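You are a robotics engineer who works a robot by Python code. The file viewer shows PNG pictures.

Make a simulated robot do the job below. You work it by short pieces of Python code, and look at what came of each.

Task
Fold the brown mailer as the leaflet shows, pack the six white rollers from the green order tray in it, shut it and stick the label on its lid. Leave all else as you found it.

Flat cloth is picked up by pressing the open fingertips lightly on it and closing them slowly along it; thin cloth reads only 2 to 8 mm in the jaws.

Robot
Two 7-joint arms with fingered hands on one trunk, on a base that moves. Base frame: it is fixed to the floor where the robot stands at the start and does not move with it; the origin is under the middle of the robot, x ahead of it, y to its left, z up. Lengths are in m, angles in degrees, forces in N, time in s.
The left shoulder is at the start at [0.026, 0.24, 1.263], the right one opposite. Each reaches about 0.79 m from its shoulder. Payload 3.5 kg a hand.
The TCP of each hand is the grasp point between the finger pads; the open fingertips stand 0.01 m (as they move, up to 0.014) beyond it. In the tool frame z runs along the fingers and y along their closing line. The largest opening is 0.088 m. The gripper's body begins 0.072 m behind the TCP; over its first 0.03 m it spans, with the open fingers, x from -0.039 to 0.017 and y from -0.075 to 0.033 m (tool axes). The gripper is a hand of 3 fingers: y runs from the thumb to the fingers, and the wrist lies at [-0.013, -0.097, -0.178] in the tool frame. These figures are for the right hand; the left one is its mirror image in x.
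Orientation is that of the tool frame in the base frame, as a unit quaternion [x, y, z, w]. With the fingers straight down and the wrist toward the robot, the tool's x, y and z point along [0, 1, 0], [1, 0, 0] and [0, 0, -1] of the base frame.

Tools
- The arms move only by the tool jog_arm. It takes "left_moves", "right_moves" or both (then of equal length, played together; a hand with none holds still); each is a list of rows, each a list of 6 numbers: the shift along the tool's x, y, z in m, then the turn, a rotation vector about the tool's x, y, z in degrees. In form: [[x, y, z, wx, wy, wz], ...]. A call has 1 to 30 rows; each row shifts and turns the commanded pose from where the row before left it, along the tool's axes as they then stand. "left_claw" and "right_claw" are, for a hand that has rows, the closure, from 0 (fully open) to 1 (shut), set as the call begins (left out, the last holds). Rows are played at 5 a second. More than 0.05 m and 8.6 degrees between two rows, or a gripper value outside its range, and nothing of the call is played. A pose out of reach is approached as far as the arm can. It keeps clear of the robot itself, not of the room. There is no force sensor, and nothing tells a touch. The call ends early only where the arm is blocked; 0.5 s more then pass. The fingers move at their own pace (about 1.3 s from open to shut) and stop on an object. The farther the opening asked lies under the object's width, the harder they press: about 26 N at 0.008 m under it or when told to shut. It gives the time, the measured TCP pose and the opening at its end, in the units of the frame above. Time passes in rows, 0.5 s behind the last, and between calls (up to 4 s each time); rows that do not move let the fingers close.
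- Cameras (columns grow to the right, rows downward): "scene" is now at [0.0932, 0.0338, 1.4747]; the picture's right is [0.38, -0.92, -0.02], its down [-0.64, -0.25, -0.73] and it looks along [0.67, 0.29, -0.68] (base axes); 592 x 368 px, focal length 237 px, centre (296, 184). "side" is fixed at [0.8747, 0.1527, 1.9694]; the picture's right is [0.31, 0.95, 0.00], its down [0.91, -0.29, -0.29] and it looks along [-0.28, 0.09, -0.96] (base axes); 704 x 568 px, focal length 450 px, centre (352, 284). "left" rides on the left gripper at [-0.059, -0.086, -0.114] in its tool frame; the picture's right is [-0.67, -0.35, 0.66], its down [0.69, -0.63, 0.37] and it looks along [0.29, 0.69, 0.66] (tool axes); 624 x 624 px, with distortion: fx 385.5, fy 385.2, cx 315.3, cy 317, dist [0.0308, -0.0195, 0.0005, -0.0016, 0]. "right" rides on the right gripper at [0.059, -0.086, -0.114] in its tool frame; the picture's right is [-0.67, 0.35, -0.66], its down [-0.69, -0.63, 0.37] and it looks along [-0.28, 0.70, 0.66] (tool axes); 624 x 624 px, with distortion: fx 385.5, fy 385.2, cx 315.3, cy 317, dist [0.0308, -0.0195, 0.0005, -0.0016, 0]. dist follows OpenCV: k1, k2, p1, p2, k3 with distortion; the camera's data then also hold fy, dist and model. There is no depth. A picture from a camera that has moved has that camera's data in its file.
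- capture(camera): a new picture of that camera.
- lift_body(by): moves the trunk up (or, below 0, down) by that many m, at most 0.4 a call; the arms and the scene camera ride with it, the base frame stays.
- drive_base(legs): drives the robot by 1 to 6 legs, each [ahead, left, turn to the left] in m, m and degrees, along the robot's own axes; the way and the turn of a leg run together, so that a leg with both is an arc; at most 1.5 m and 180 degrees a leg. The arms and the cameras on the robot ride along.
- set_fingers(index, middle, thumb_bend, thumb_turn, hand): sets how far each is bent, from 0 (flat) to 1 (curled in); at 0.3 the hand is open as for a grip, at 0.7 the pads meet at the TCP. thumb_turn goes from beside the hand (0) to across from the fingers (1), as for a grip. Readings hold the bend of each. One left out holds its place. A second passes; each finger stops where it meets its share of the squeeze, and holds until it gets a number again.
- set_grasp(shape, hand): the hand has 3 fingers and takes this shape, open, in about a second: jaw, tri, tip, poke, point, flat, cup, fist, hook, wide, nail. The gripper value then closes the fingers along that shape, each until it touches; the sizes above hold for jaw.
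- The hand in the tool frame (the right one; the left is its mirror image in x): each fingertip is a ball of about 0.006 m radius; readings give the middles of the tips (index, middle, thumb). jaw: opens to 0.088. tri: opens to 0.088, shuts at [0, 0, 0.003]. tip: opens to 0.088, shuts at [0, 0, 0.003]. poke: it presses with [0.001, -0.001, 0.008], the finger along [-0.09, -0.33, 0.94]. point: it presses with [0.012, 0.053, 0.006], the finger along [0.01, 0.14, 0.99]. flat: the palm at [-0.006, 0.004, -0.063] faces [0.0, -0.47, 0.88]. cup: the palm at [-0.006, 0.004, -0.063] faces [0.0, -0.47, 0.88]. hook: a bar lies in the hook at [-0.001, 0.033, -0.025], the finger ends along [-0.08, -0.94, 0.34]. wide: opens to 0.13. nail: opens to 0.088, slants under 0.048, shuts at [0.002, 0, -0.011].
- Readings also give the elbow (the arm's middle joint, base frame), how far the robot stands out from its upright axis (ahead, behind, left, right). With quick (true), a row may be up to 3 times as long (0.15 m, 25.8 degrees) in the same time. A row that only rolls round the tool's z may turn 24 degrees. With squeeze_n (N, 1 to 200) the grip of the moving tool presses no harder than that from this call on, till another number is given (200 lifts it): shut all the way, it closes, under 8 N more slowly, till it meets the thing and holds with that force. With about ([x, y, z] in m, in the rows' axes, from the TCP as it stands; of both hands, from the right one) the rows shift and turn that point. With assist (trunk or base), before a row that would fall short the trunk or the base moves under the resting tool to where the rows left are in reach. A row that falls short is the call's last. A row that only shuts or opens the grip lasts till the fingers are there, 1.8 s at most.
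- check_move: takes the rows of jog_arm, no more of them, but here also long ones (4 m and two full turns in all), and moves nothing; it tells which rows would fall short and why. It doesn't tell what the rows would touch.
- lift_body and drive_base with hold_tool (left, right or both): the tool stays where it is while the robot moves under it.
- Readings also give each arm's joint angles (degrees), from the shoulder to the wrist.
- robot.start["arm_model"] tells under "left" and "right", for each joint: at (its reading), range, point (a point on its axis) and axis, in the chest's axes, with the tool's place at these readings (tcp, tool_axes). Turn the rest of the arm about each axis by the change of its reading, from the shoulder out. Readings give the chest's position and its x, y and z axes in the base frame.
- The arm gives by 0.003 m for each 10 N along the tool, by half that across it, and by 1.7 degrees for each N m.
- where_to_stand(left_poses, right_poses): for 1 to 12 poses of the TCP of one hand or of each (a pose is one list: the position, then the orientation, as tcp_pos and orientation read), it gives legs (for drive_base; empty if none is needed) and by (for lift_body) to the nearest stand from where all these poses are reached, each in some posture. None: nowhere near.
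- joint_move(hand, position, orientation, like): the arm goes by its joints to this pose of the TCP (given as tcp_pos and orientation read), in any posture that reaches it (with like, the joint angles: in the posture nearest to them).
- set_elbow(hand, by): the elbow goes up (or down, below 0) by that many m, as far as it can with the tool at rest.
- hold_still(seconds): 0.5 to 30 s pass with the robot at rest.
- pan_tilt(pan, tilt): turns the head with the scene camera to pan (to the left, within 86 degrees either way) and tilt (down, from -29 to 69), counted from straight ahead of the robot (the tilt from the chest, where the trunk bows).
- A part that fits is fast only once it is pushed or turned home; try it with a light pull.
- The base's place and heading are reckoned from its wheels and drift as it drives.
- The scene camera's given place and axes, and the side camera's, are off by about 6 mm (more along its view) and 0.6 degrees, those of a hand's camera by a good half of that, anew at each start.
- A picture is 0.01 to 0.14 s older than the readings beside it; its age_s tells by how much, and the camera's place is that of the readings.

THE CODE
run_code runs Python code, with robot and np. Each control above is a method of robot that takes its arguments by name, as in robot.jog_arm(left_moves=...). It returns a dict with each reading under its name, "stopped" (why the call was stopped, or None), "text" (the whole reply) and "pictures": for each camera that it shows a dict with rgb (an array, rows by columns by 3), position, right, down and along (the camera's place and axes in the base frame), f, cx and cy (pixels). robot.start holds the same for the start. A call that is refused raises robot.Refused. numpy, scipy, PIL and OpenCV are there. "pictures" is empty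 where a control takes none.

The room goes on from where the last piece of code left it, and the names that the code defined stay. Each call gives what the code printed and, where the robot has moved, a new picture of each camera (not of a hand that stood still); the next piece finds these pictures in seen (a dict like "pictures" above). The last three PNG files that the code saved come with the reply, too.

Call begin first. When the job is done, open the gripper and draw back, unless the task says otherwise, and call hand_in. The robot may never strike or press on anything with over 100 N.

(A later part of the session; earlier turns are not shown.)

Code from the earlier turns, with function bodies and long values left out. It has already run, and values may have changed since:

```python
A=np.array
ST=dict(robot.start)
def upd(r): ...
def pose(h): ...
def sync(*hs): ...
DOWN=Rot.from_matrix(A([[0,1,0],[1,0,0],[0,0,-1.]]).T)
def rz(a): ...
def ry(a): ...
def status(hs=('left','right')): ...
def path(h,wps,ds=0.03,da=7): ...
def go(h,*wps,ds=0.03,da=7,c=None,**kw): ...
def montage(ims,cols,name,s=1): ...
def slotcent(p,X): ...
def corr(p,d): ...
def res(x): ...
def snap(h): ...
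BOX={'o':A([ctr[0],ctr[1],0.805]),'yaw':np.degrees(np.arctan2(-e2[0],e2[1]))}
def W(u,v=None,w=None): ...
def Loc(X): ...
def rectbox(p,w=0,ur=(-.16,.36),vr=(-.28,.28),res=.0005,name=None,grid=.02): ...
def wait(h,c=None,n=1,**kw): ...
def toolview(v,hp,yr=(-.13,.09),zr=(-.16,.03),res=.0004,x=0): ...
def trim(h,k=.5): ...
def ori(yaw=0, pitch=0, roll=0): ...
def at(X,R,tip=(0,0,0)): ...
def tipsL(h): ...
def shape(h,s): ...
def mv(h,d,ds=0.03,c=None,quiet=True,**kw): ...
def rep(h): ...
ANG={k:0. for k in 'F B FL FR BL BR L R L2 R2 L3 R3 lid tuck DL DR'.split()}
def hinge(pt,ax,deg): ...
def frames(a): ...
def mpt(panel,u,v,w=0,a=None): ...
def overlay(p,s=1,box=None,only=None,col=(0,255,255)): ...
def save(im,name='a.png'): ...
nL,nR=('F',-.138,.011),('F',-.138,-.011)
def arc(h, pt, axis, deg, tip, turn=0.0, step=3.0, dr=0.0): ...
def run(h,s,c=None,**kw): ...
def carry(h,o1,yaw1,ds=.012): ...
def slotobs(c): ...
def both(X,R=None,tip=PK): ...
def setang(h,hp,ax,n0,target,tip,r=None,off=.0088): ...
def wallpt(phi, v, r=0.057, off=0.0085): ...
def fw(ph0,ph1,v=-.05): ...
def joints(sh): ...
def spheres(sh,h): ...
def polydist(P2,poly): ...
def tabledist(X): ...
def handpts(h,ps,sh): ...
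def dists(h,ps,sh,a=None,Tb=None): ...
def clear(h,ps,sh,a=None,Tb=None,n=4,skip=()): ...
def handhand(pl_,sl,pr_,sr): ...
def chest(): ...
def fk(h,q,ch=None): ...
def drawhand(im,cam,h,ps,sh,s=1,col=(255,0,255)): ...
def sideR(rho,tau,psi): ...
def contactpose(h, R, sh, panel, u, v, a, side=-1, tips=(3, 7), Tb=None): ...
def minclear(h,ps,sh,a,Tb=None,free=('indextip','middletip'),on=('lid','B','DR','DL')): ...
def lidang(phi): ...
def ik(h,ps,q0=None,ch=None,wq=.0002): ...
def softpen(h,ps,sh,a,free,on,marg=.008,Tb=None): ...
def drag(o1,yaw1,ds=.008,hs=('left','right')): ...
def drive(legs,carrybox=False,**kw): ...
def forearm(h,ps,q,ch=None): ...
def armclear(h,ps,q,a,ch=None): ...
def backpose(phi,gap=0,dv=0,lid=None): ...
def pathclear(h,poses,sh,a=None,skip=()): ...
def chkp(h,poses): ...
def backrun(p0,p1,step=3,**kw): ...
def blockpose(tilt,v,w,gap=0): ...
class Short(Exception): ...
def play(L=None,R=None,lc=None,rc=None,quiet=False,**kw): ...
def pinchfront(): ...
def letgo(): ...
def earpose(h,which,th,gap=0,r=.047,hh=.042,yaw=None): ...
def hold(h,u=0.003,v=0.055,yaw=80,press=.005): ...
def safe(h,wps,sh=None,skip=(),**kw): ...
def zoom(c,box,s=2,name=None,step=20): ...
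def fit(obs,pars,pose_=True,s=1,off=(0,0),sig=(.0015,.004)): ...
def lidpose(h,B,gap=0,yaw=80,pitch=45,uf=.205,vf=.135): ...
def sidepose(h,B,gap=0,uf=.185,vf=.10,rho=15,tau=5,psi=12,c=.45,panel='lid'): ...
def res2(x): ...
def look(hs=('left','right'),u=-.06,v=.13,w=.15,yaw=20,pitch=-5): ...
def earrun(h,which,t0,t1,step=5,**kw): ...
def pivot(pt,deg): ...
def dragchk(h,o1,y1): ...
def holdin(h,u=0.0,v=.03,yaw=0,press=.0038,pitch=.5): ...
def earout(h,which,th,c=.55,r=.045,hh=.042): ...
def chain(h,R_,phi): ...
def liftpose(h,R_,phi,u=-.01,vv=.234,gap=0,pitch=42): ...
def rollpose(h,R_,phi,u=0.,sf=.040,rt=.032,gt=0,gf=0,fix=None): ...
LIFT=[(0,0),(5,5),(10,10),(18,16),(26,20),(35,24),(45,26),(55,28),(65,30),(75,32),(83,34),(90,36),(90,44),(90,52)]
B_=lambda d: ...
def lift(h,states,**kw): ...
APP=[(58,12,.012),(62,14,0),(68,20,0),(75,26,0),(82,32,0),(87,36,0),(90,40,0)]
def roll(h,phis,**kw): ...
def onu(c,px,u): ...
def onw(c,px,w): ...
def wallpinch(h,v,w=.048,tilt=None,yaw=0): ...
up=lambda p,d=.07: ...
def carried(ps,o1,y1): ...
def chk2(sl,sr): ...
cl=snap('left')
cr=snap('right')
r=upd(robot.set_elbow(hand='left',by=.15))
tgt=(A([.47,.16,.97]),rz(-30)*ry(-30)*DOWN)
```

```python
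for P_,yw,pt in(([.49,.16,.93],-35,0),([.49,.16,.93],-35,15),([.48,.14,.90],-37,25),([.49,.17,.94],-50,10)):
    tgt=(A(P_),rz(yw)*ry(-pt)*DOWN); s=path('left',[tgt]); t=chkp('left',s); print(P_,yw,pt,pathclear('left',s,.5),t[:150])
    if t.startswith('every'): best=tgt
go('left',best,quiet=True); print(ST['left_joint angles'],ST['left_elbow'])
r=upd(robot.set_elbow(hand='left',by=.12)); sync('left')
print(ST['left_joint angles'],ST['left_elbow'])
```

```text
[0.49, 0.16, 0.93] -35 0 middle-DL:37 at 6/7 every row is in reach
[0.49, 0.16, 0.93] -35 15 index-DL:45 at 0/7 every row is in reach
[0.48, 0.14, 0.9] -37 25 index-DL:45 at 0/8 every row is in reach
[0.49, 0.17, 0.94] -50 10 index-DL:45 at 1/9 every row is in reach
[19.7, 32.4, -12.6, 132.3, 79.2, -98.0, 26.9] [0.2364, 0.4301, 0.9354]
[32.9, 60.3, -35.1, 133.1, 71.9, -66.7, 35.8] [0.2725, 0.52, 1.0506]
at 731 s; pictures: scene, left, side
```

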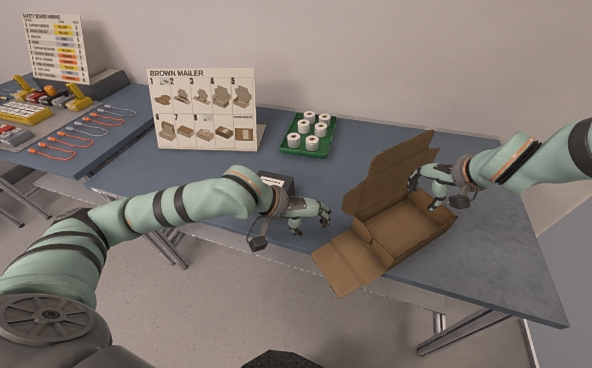

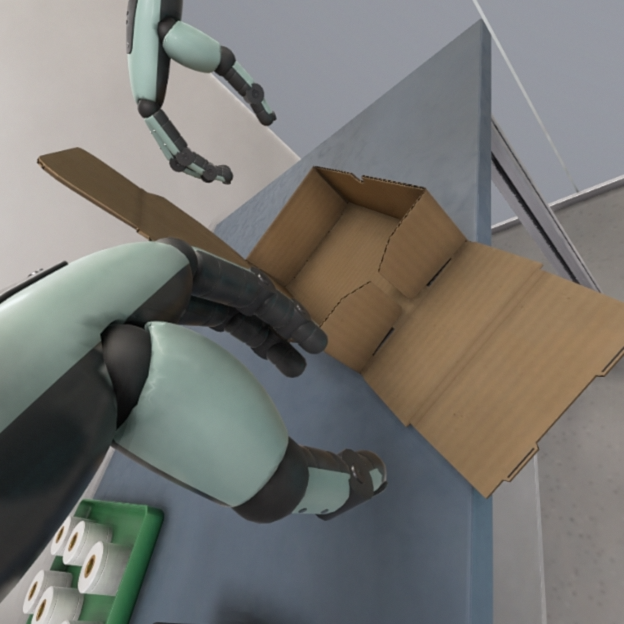

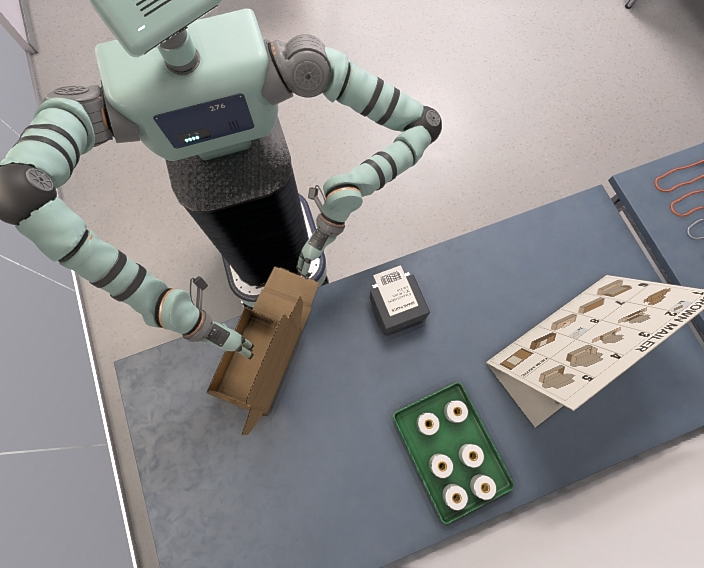

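```python
safe('left',[at([-.05,.15,.15],ori(-55,0))],.5,quiet=True); trim('left')
safe('right',[at([-.06,-.10,.15],ori(10,-5))],.5,quiet=True); trim('right')
status()
cl=snap('left'); cr=snap('right'); save(overlay(cl,2),'l.png'); save(overlay(cr,2),'r.png')
```

```text
clear middle-DL:31 at 1/8
clear middle-lid:45 at 0/5
left p [0.5055 0.0212 0.9533] err mm [-1.   0.4  0.6] rot [-0.   0.   0.1] w 0.043 J [59.0, 18.0, -54.2, 116.6, 79.5, -145.3, 133.3]
right p [ 0.7017 -0.1425  0.9527] err mm [ 0.5 -2.2  0.1] rot [ 0.1 -0.   0.1] w 0.0421 J [111.9, 41.3, -140.8, 64.6, -5.8, 44.7, 91.5]
at 735 s; pictures: scene, right, left, side, l.png, r.png
```

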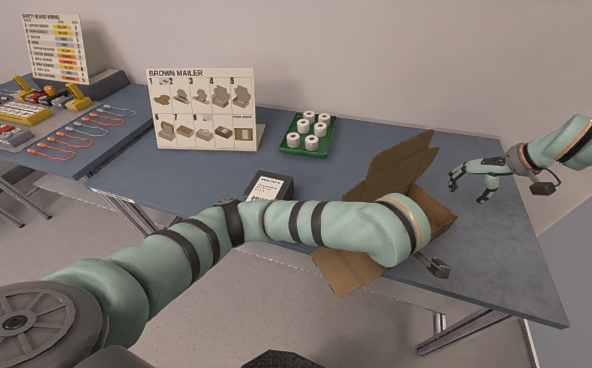

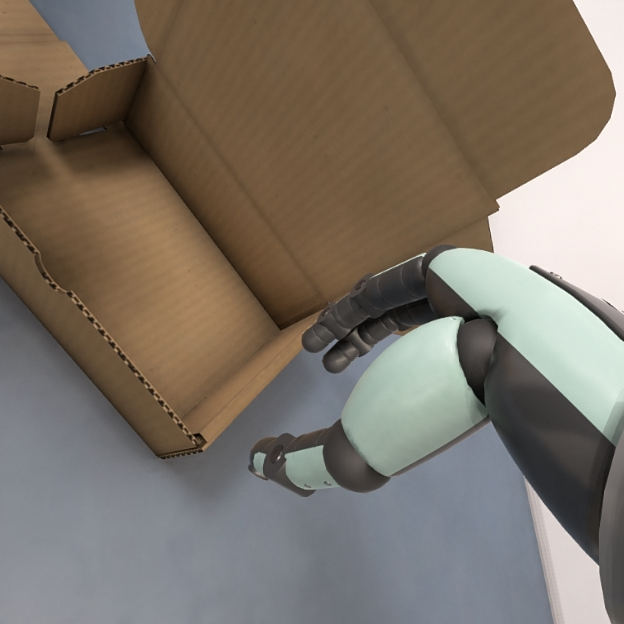

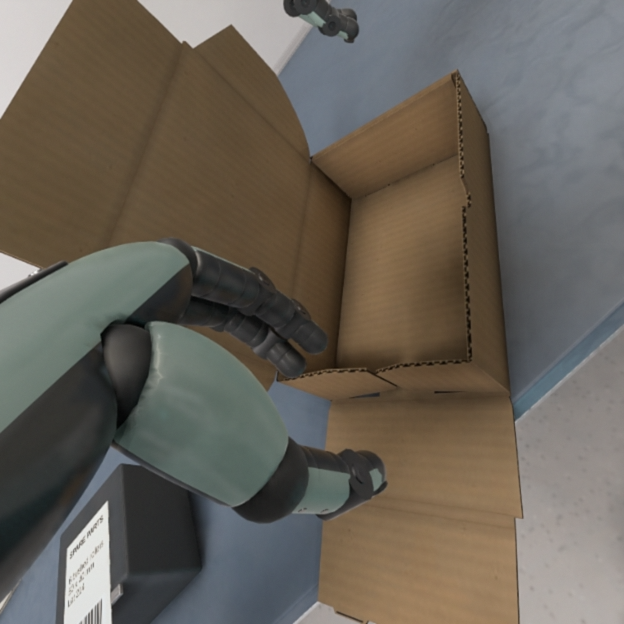

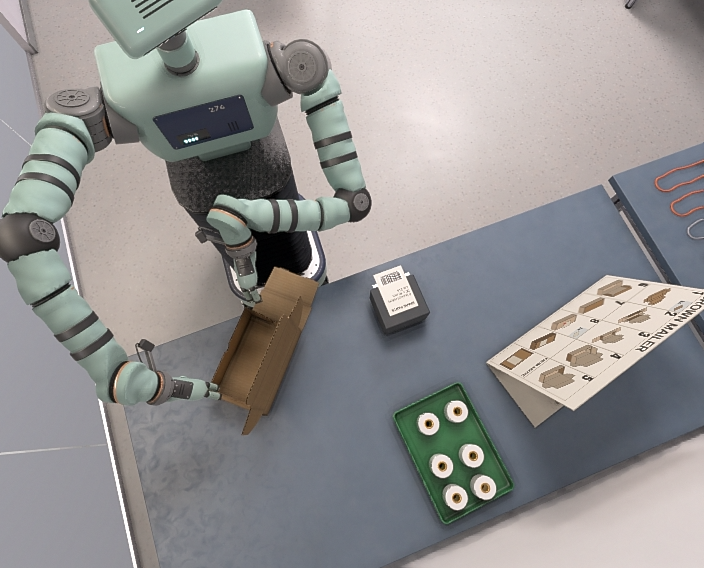

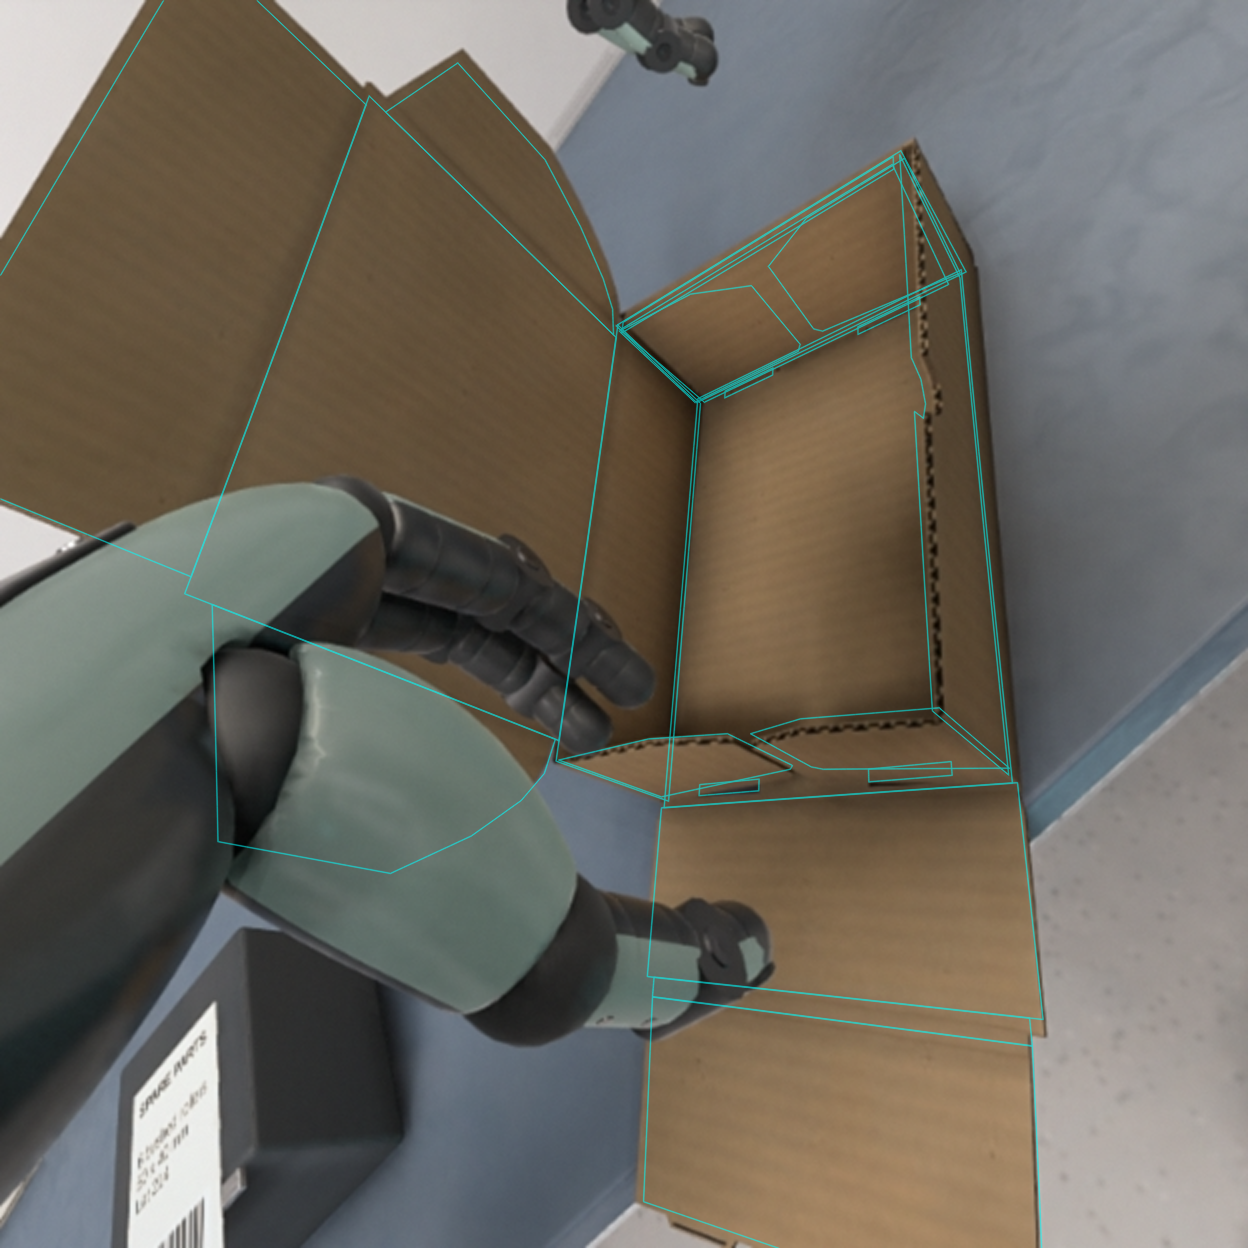

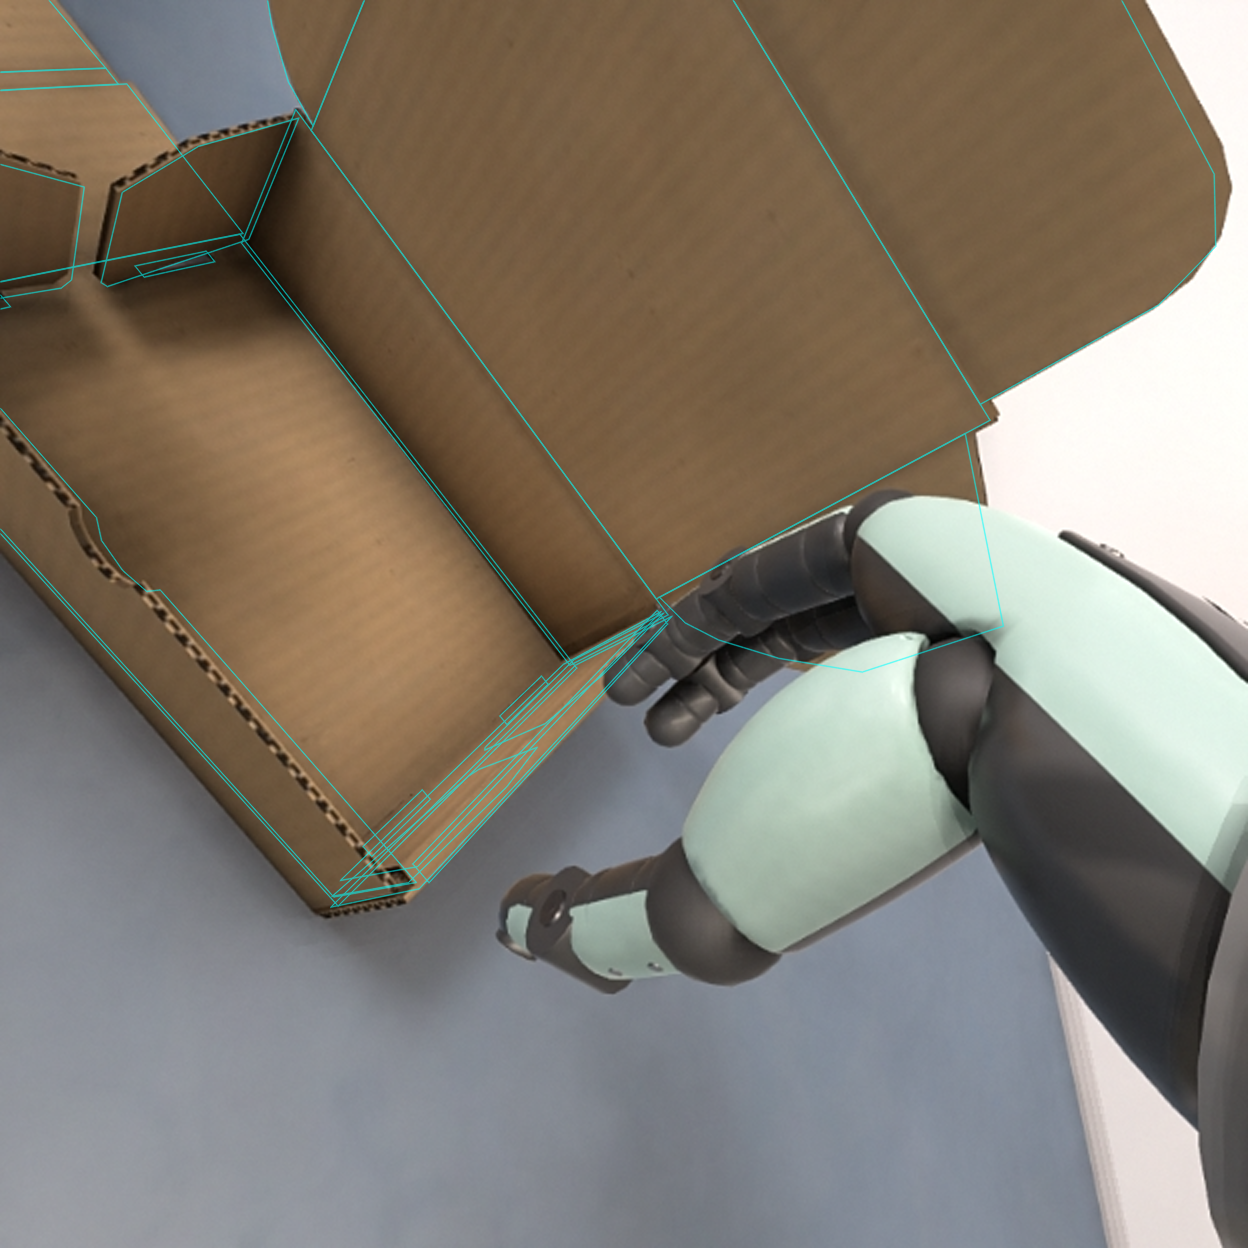

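```python
def mk(cl,cr): return [(cl,('DR',.25,-.16),(463,51)),(cl,('lid',.277,-.102),(368,84)),(cl,('R',-.0725,-.18,-.002),(914,140)),(cl,('F',-.138,.11),(937,716)),(cl,nL,(925,414)),(cl,('L',-.0725,.18),(1045,1034)),(cl,('L3',.0655,.252),(637,1201)),(cl,('B',.139,.11),(556,762)),(cl,('L',-.0725,.113),(1021,788)),
(cr,('BL',.121,.177),(117,189)),(cr,('FL',-.121,.177),(77,181)),(cr,nR,(146,587)),(cr,('F',-.138,-.11),(401,884)),(cr,('R',-.0725,-.113,-.001),(320,913)),(cr,('lid',.277,-.102),(998,416)),(cr,('B',.139,.11),(299,109))]
Bk=dict(o=BOX['o'].copy(),yaw=BOX['yaw']); Ak=dict(ANG)
import copy
for dz in(.004,.002,0):
    BOX.update(o=Bk['o']+A([0,0,dz]),yaw=Bk['yaw']); ANG.update(Ak); a_,b_=copy.deepcopy(cl),copy.deepcopy(cr)
    fit(mk(a_,b_),['F','B','lid','FL','BL'],s=2)
print(ST['chest'] if 'chest' in ST else [k for k in ST])
```

```text
box [ 0.6539 -0.0314  0.8065] 51.97 {'F': '88.1±0.4', 'B': '90.0±0.5', 'lid': '0.1±0.9', 'FL': '93.7±0.8', 'BL': '95.7±0.7'} res [-0.8  0.   0.7  0.8  0.3 -0.7 -0.1  1.2 -0.5 -1.7 -0.7 -1.1  0.   1.1 -0.2 -1.2  0.6  1.1  0.6 -0.6  1.3 -0.9 -0.3 -1.   0.9  1.8  0.3  0.8 -0.9  0.5 -1.6
 -0.8]
  cam [-1.7 -0.5 -0.8] [ 0.02 -0.06 -0.09]
  cam [ 1.  -0.3 -1.9] [ 0.12 -0.13  0.17]
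box [ 0.6537 -0.0316  0.8045] 51.97 {'F': '88.2±0.4', 'B': '90.0±0.5', 'lid': '0.1±0.9', 'FL': '93.5±0.8', 'BL': '95.6±0.7'} res [-0.8  0.1  0.7  0.9  0.5 -0.5 -0.   1.3 -0.5 -1.4 -0.7 -1.3  0.2  0.8 -0.1 -1.2  0.6  1.1  0.6 -0.6  1.2 -0.8 -0.2 -0.9  0.8  1.6  0.3  0.6 -1.2  0.6 -1.6
 -0.7]
  cam [-0.7  0.   0.2] [-0.01  0.02 -0.1 ]
  cam [ 0.   0.2 -0.8] [ 0.06 -0.2   0.15]
box [ 0.6535 -0.0318  0.8025] 51.97 {'F': '88.2±0.4', 'B': '89.9±0.5', 'lid': '0.1±0.9', 'FL': '93.3±0.8', 'BL': '95.5±0.7'} res [-0.9  0.1  0.6  1.   0.6 -0.3  0.1  1.5 -0.4 -1.2 -0.7 -1.5  0.3  0.6 -0.  -1.2  0.6  1.1  0.6 -0.6  1.1 -0.8 -0.  -0.7  0.7  1.5  0.3  0.5 -1.5  0.7 -1.5
 -0.5]
  cam [0.3 0.6 1.2] [-0.05  0.11 -0.11]
  cam [-0.9  0.6  0.2] [ 0.   -0.28  0.13]
['stopped', 'text', 't', 'left_tcp_pos', 'left_orientation', 'left_grip_width', 'left_shape', 'left_bend', 'left_fingertips', 'left_joint angles', 'left_elbow', 'right_tcp_pos', 'right_orientation', 'right_grip_width', 'right_shape', 'right_bend', 'right_fingertips', 'right_joint angles', 'right_elbow', 'trunk travel left (down, up)', 'robot x, y, heading', 'stands out', 'chest position', 'chest axes', 'head pan, tilt', 'pictures', 'arm_model', "left joints allow a turn about the tool's z of", "right joints allow a turn about the tool's z of", 'right hand out of reach, approached as far as the arm can', 'left hand out of reach, approached as far as the arm can']
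at 735 s; pictures: none, as the robot has not moved
```

```python
safe('left',[at([-.03,.16,.15],ori(-90,0))],.5,c=.55,quiet=True)
holdin('right',v=-.03)
for wh,tg in(('F',80),('B',78)):
    pa,a=earout('left',wh,110); pb,b=earout('left',wh,tg)
    print(clear('left',pa,.55,n=4),'|',handhand(pa,.55,pose('right'),0.))
    safe('left',[up(pa,.05)],.55,quiet=True); trim('left')
    safe('left',[pa],.55,ds=.02,quiet=True); go('left',pb,ds=.005,quiet=True); wait('left'); go('left',pa,ds=.01,quiet=True)
    go('left',up(pa,.05),quiet=True)
safe('left',[at([-.0,.17,.13],ori(-90,10))],.55,quiet=True); trim('left')
ANG['FL']=87; ANG['BL']=87
cl=snap('left'); save(overlay(cl,2),'l.png')
```

```text
clear middle-DL:77 at 0/6
clear middle-lid:23 at 3/4
clear middletip-base:9 at 4/5
r cmd [ -0.  -30.    3.8] err [-0.1 -0.8  4.3] tips [[49.0, -25.6, 7.2], [50.0, -40.7, 5.4], [-50.3, -30.7, 6.3]] bend [0.3, 0.3, 0.35, 0.97]
middletip-FL:14 indextip-FL:15 index-FL:21 middle-FL:23 | index/cam:52
clear indextip-FL:29 at 2/3
clear middletip-FL:14 at 1/2
wrist-DL:1 indextip-BL:13 middletip-BL:14 palm-DL:14 | middle/index:79
clear palm-DL:17 at 2/3
clear wrist-DL:1 at 1/2
clear palm-DL:28 at 0/3
at 756 s; pictures: scene, right, left, side, l.png
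```

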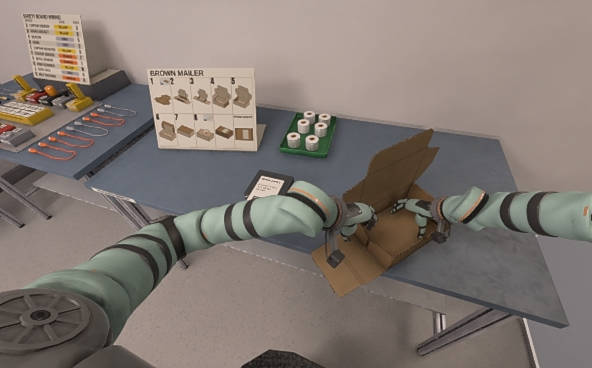

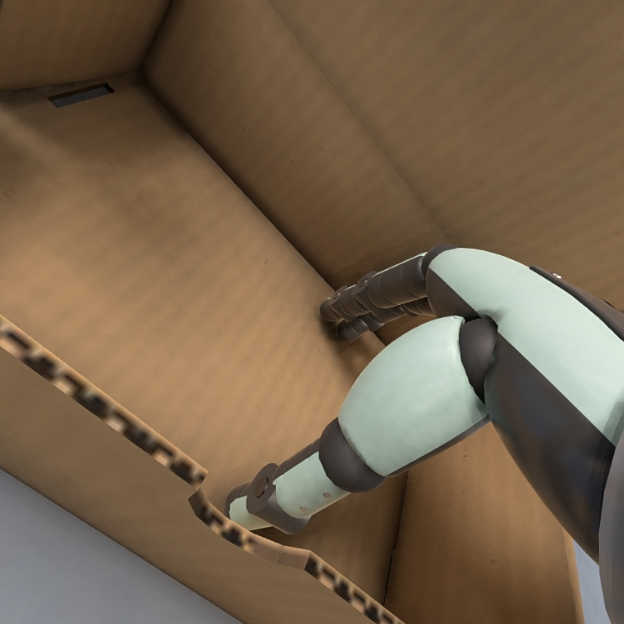

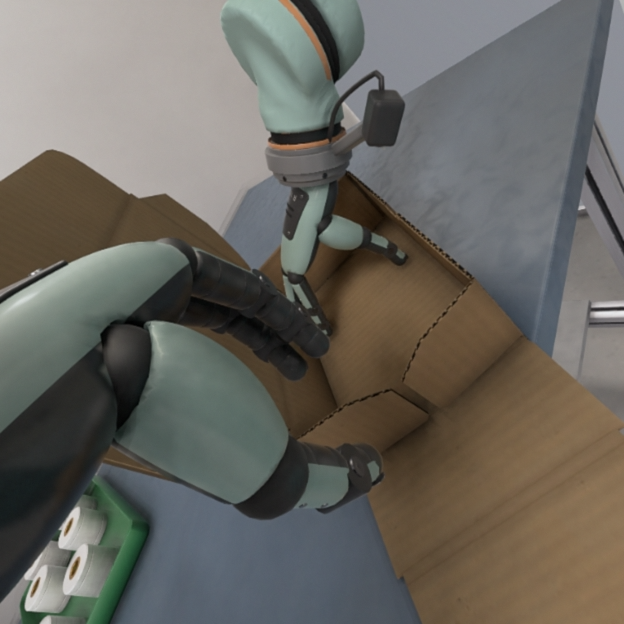

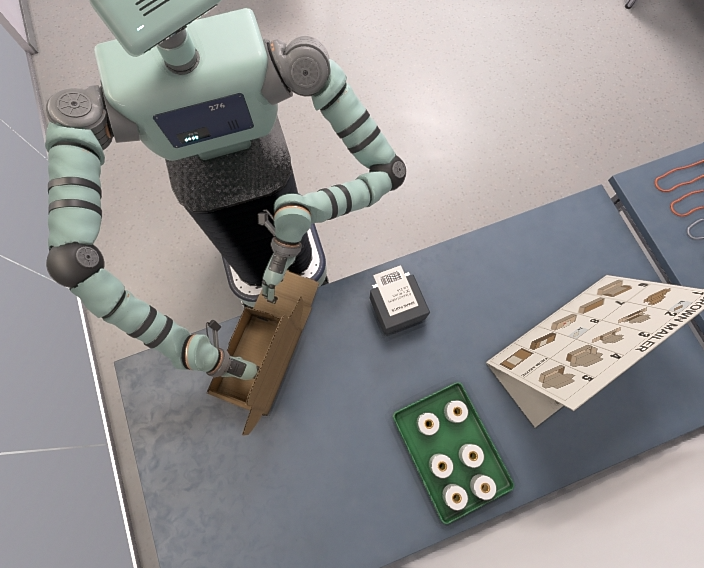

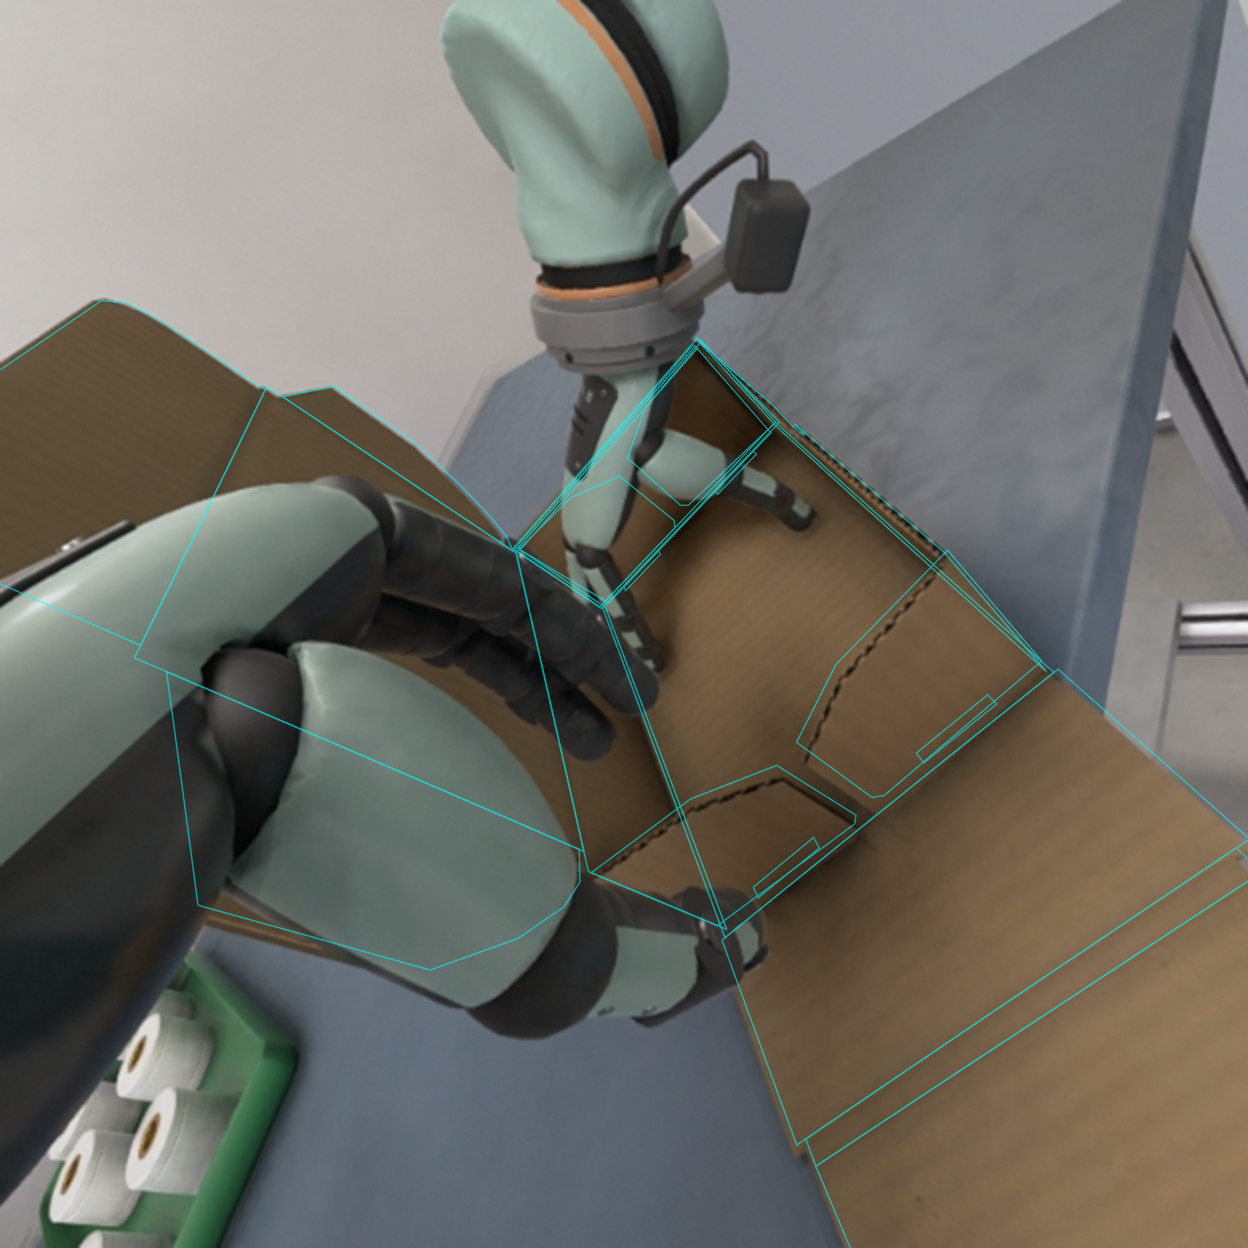

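```python
ANG['FL']=83; ANG['BL']=84
ps,a=liftpose('left',0,0,gap=.007,vv=.237)
o1=(ps[0]+B_([0,.065,0]),ps[1]); o2=up(o1,.07)
safe('left',[o2],.55,quiet=True); trim('left')
shape('left','nail'); wait('left',c=.6,n=3)
safe('left',[o1],'nail',quiet=True); trim('left'); rep('left')
safe('left',[ps],'nail',ds=.015,quiet=True); rep('left')
print(chkp('left',[liftpose('left',*st,vv=.237)[0] for st in LIFT]))
cl=snap('left'); save(overlay(cl,2),'l.png')
```

```text
clear thumbtip-L3:54 at 4/5
clear indextip-L3:14 at 2/3
l cmd [-10.6 275.8  -7.5] err [-0.6 -0.3  0.1] tips [[-13.0, 265.3, 16.8], [-3.1, 304.0, 19.7], [-11.1, 302.7, -15.3]] bend [0.62, 0.93, 0.41, 1.0]
clear middle-L3:6 at 2/3
l cmd [-10.  211.1  -7.7] err [-0.3  0.5 -1.8] tips [[-12.0, 201.4, 14.7], [-2.0, 240.1, 17.6], [-10.1, 238.8, -17.4]] bend [0.62, 0.93, 0.41, 1.0]
every row is in reach
at 764 s; pictures: scene, right, left, side, l.png
```

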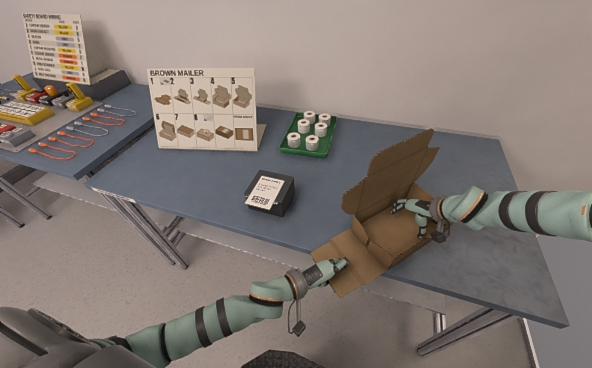

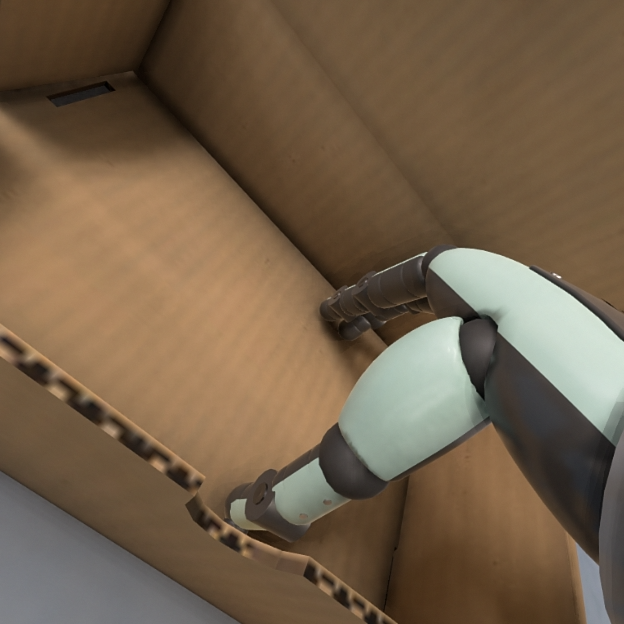

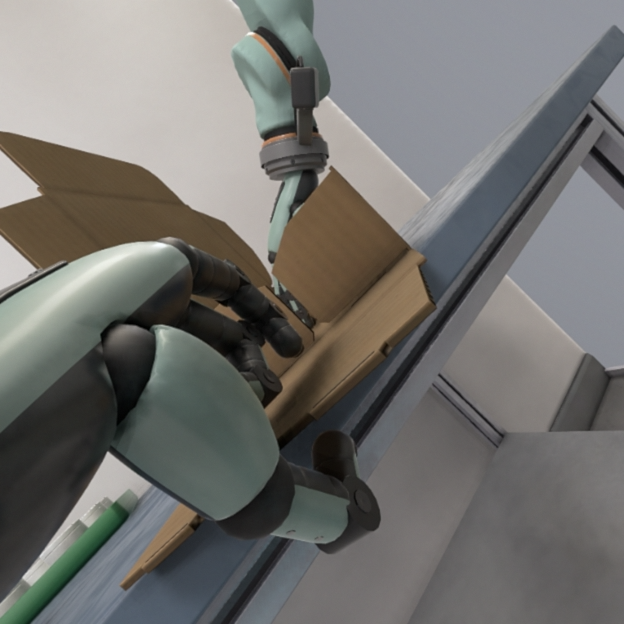

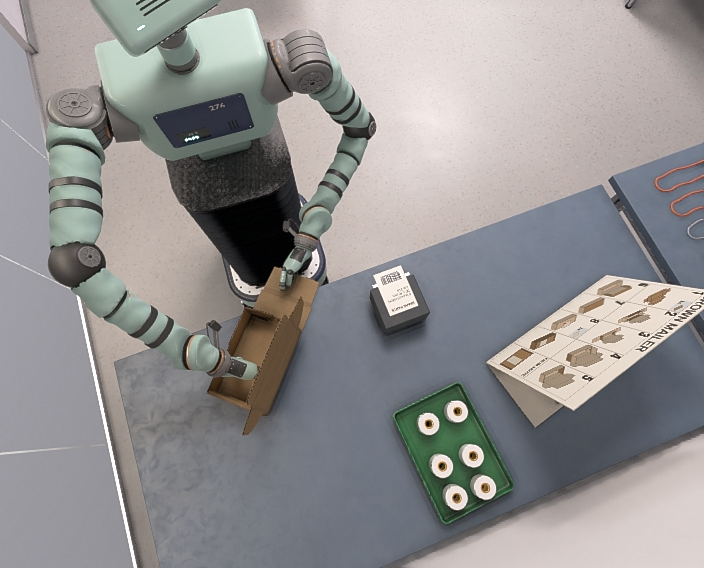

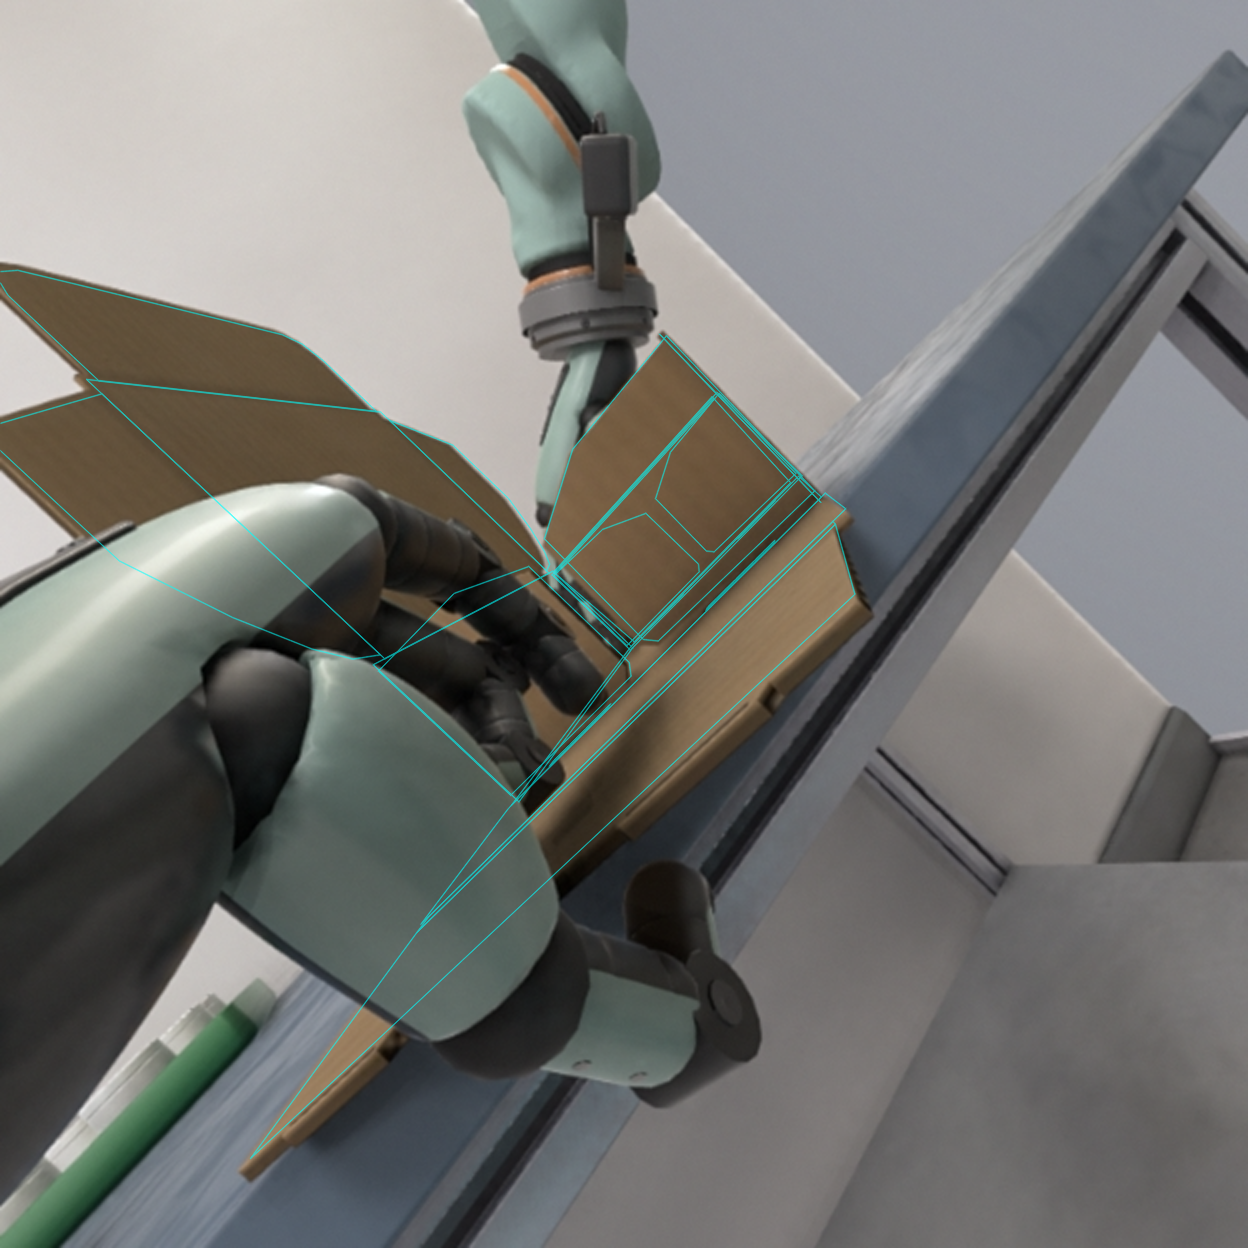

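```python
lift('left',LIFT[:10],vv=.237)
c1=snap('left'); save(overlay(c1,1),'c1.png')
lift('left',LIFT[10:12],vv=.237); ANG['FL']=ANG['BL']=90
cl=snap('left'); save(overlay(cl,2),'l.png')
```

```text
l cmd [-10.   96.7 128.3] err [-0.1  0.2 -1.5] tips [[-11.8, 86.7, 151.0], [-1.8, 125.4, 153.9], [-9.3, 122.7, 119.3]] bend [0.62, 0.93, 0.43, 1.0]
l cmd [-10.   61.5 125. ] err [-0.3  1.7  0.6] tips [[-12.0, 52.8, 149.8], [-2.1, 91.5, 152.8], [-11.8, 90.3, 117.9]] bend [0.62, 0.93, 0.42, 1.0]
at 773 s; pictures: scene, left, side, c1.png, l.png
```

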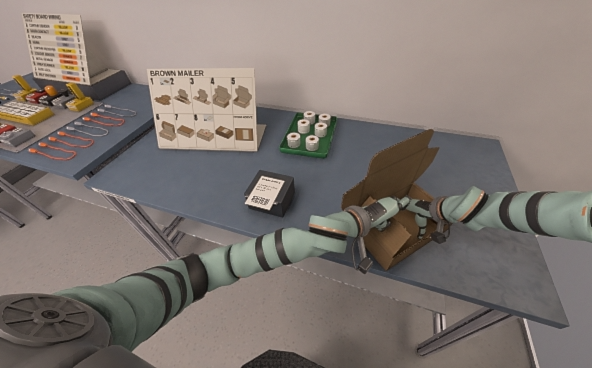

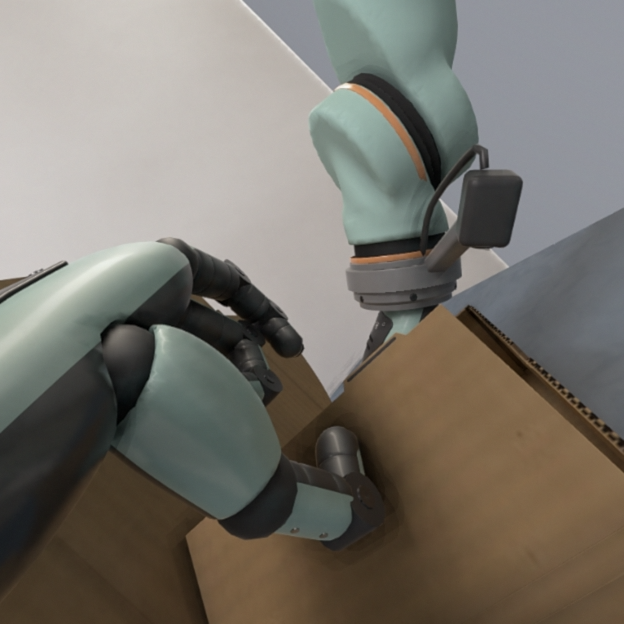

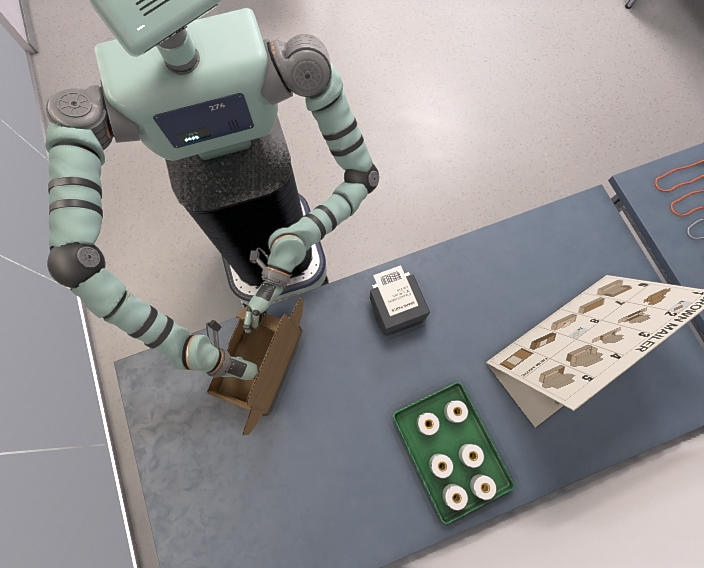

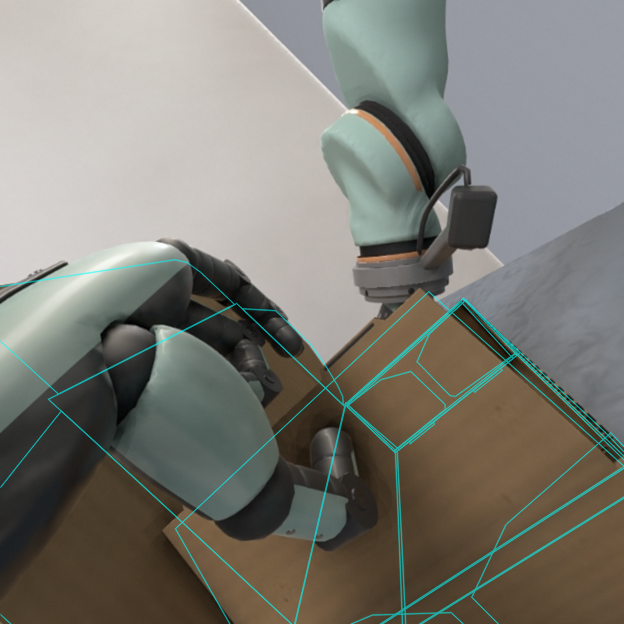

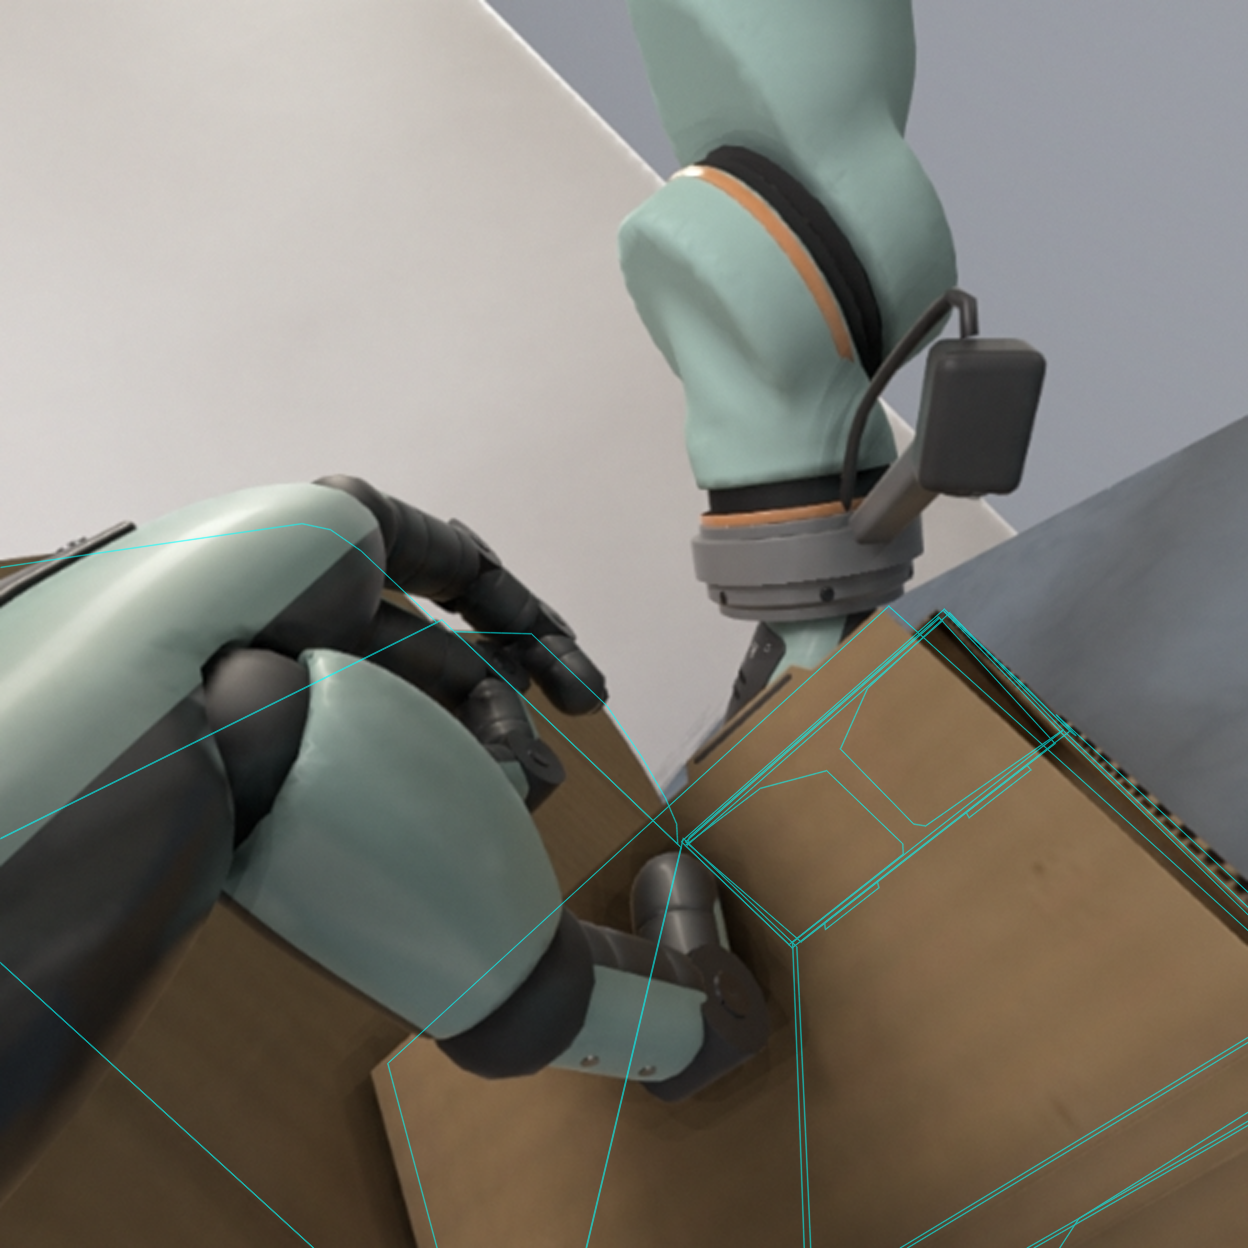

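```python
lift('left',[(90,44),(90,52),(90,52)],vv=.237)
lift('left',[(90,40),(85,34),(75,28),(65,22),(55,16),(48,10),(42,8)],vv=.237)
mv('left',[0,.06,0]); trim('left')
shape('left','jaw')
ps,a,c,p=rollpose('left',90,40); fx=(c,p)
st0=(ps[0]+B_([0,.13,.0]),ps[1])
ANG.update(chain('left',60,16)[0])
safe('left',[st0],.2,c=c,quiet=True); trim('left')
c1=snap('left'); save(overlay(c1,1),'c1.png')
s=[rollpose('left',R_,phi,gf=g,gt=.001,fix=fx)[0] for R_,phi,g in APP]
safe('left',s,ds=.012,quiet=True); ANG.update(a); rep('left')
cl=snap('left'); save(overlay(cl,2),'l.png')
```

```text
l cmd [-10.   49.1 116.5] err [ 0.8  1.6 -0.1] tips [[-10.8, 40.4, 140.6], [-0.9, 79.1, 143.6], [-11.6, 75.9, 109.0]] bend [0.62, 0.93, 0.43, 1.0]
l cmd [-10.  179.5  90.1] err [0.8 1.2 2.4] tips [[-10.9, 170.4, 116.7], [-1.0, 209.2, 119.6], [-9.8, 206.8, 85.3]] bend [0.62, 0.93, 0.43, 1.0]
clear middletip-L3:39 at 0/4
l cmd [ -0.  107.9  70.7] err [0.6 1.7 0.5] tips [[-4.3, 92.2, 107.6], [9.9, 92.0, 109.0], [0.1, 123.1, 31.7]] bend [0.38, 0.38, 0.39, 0.98]
at 788 s; pictures: scene, left, side, c1.png, l.png
```

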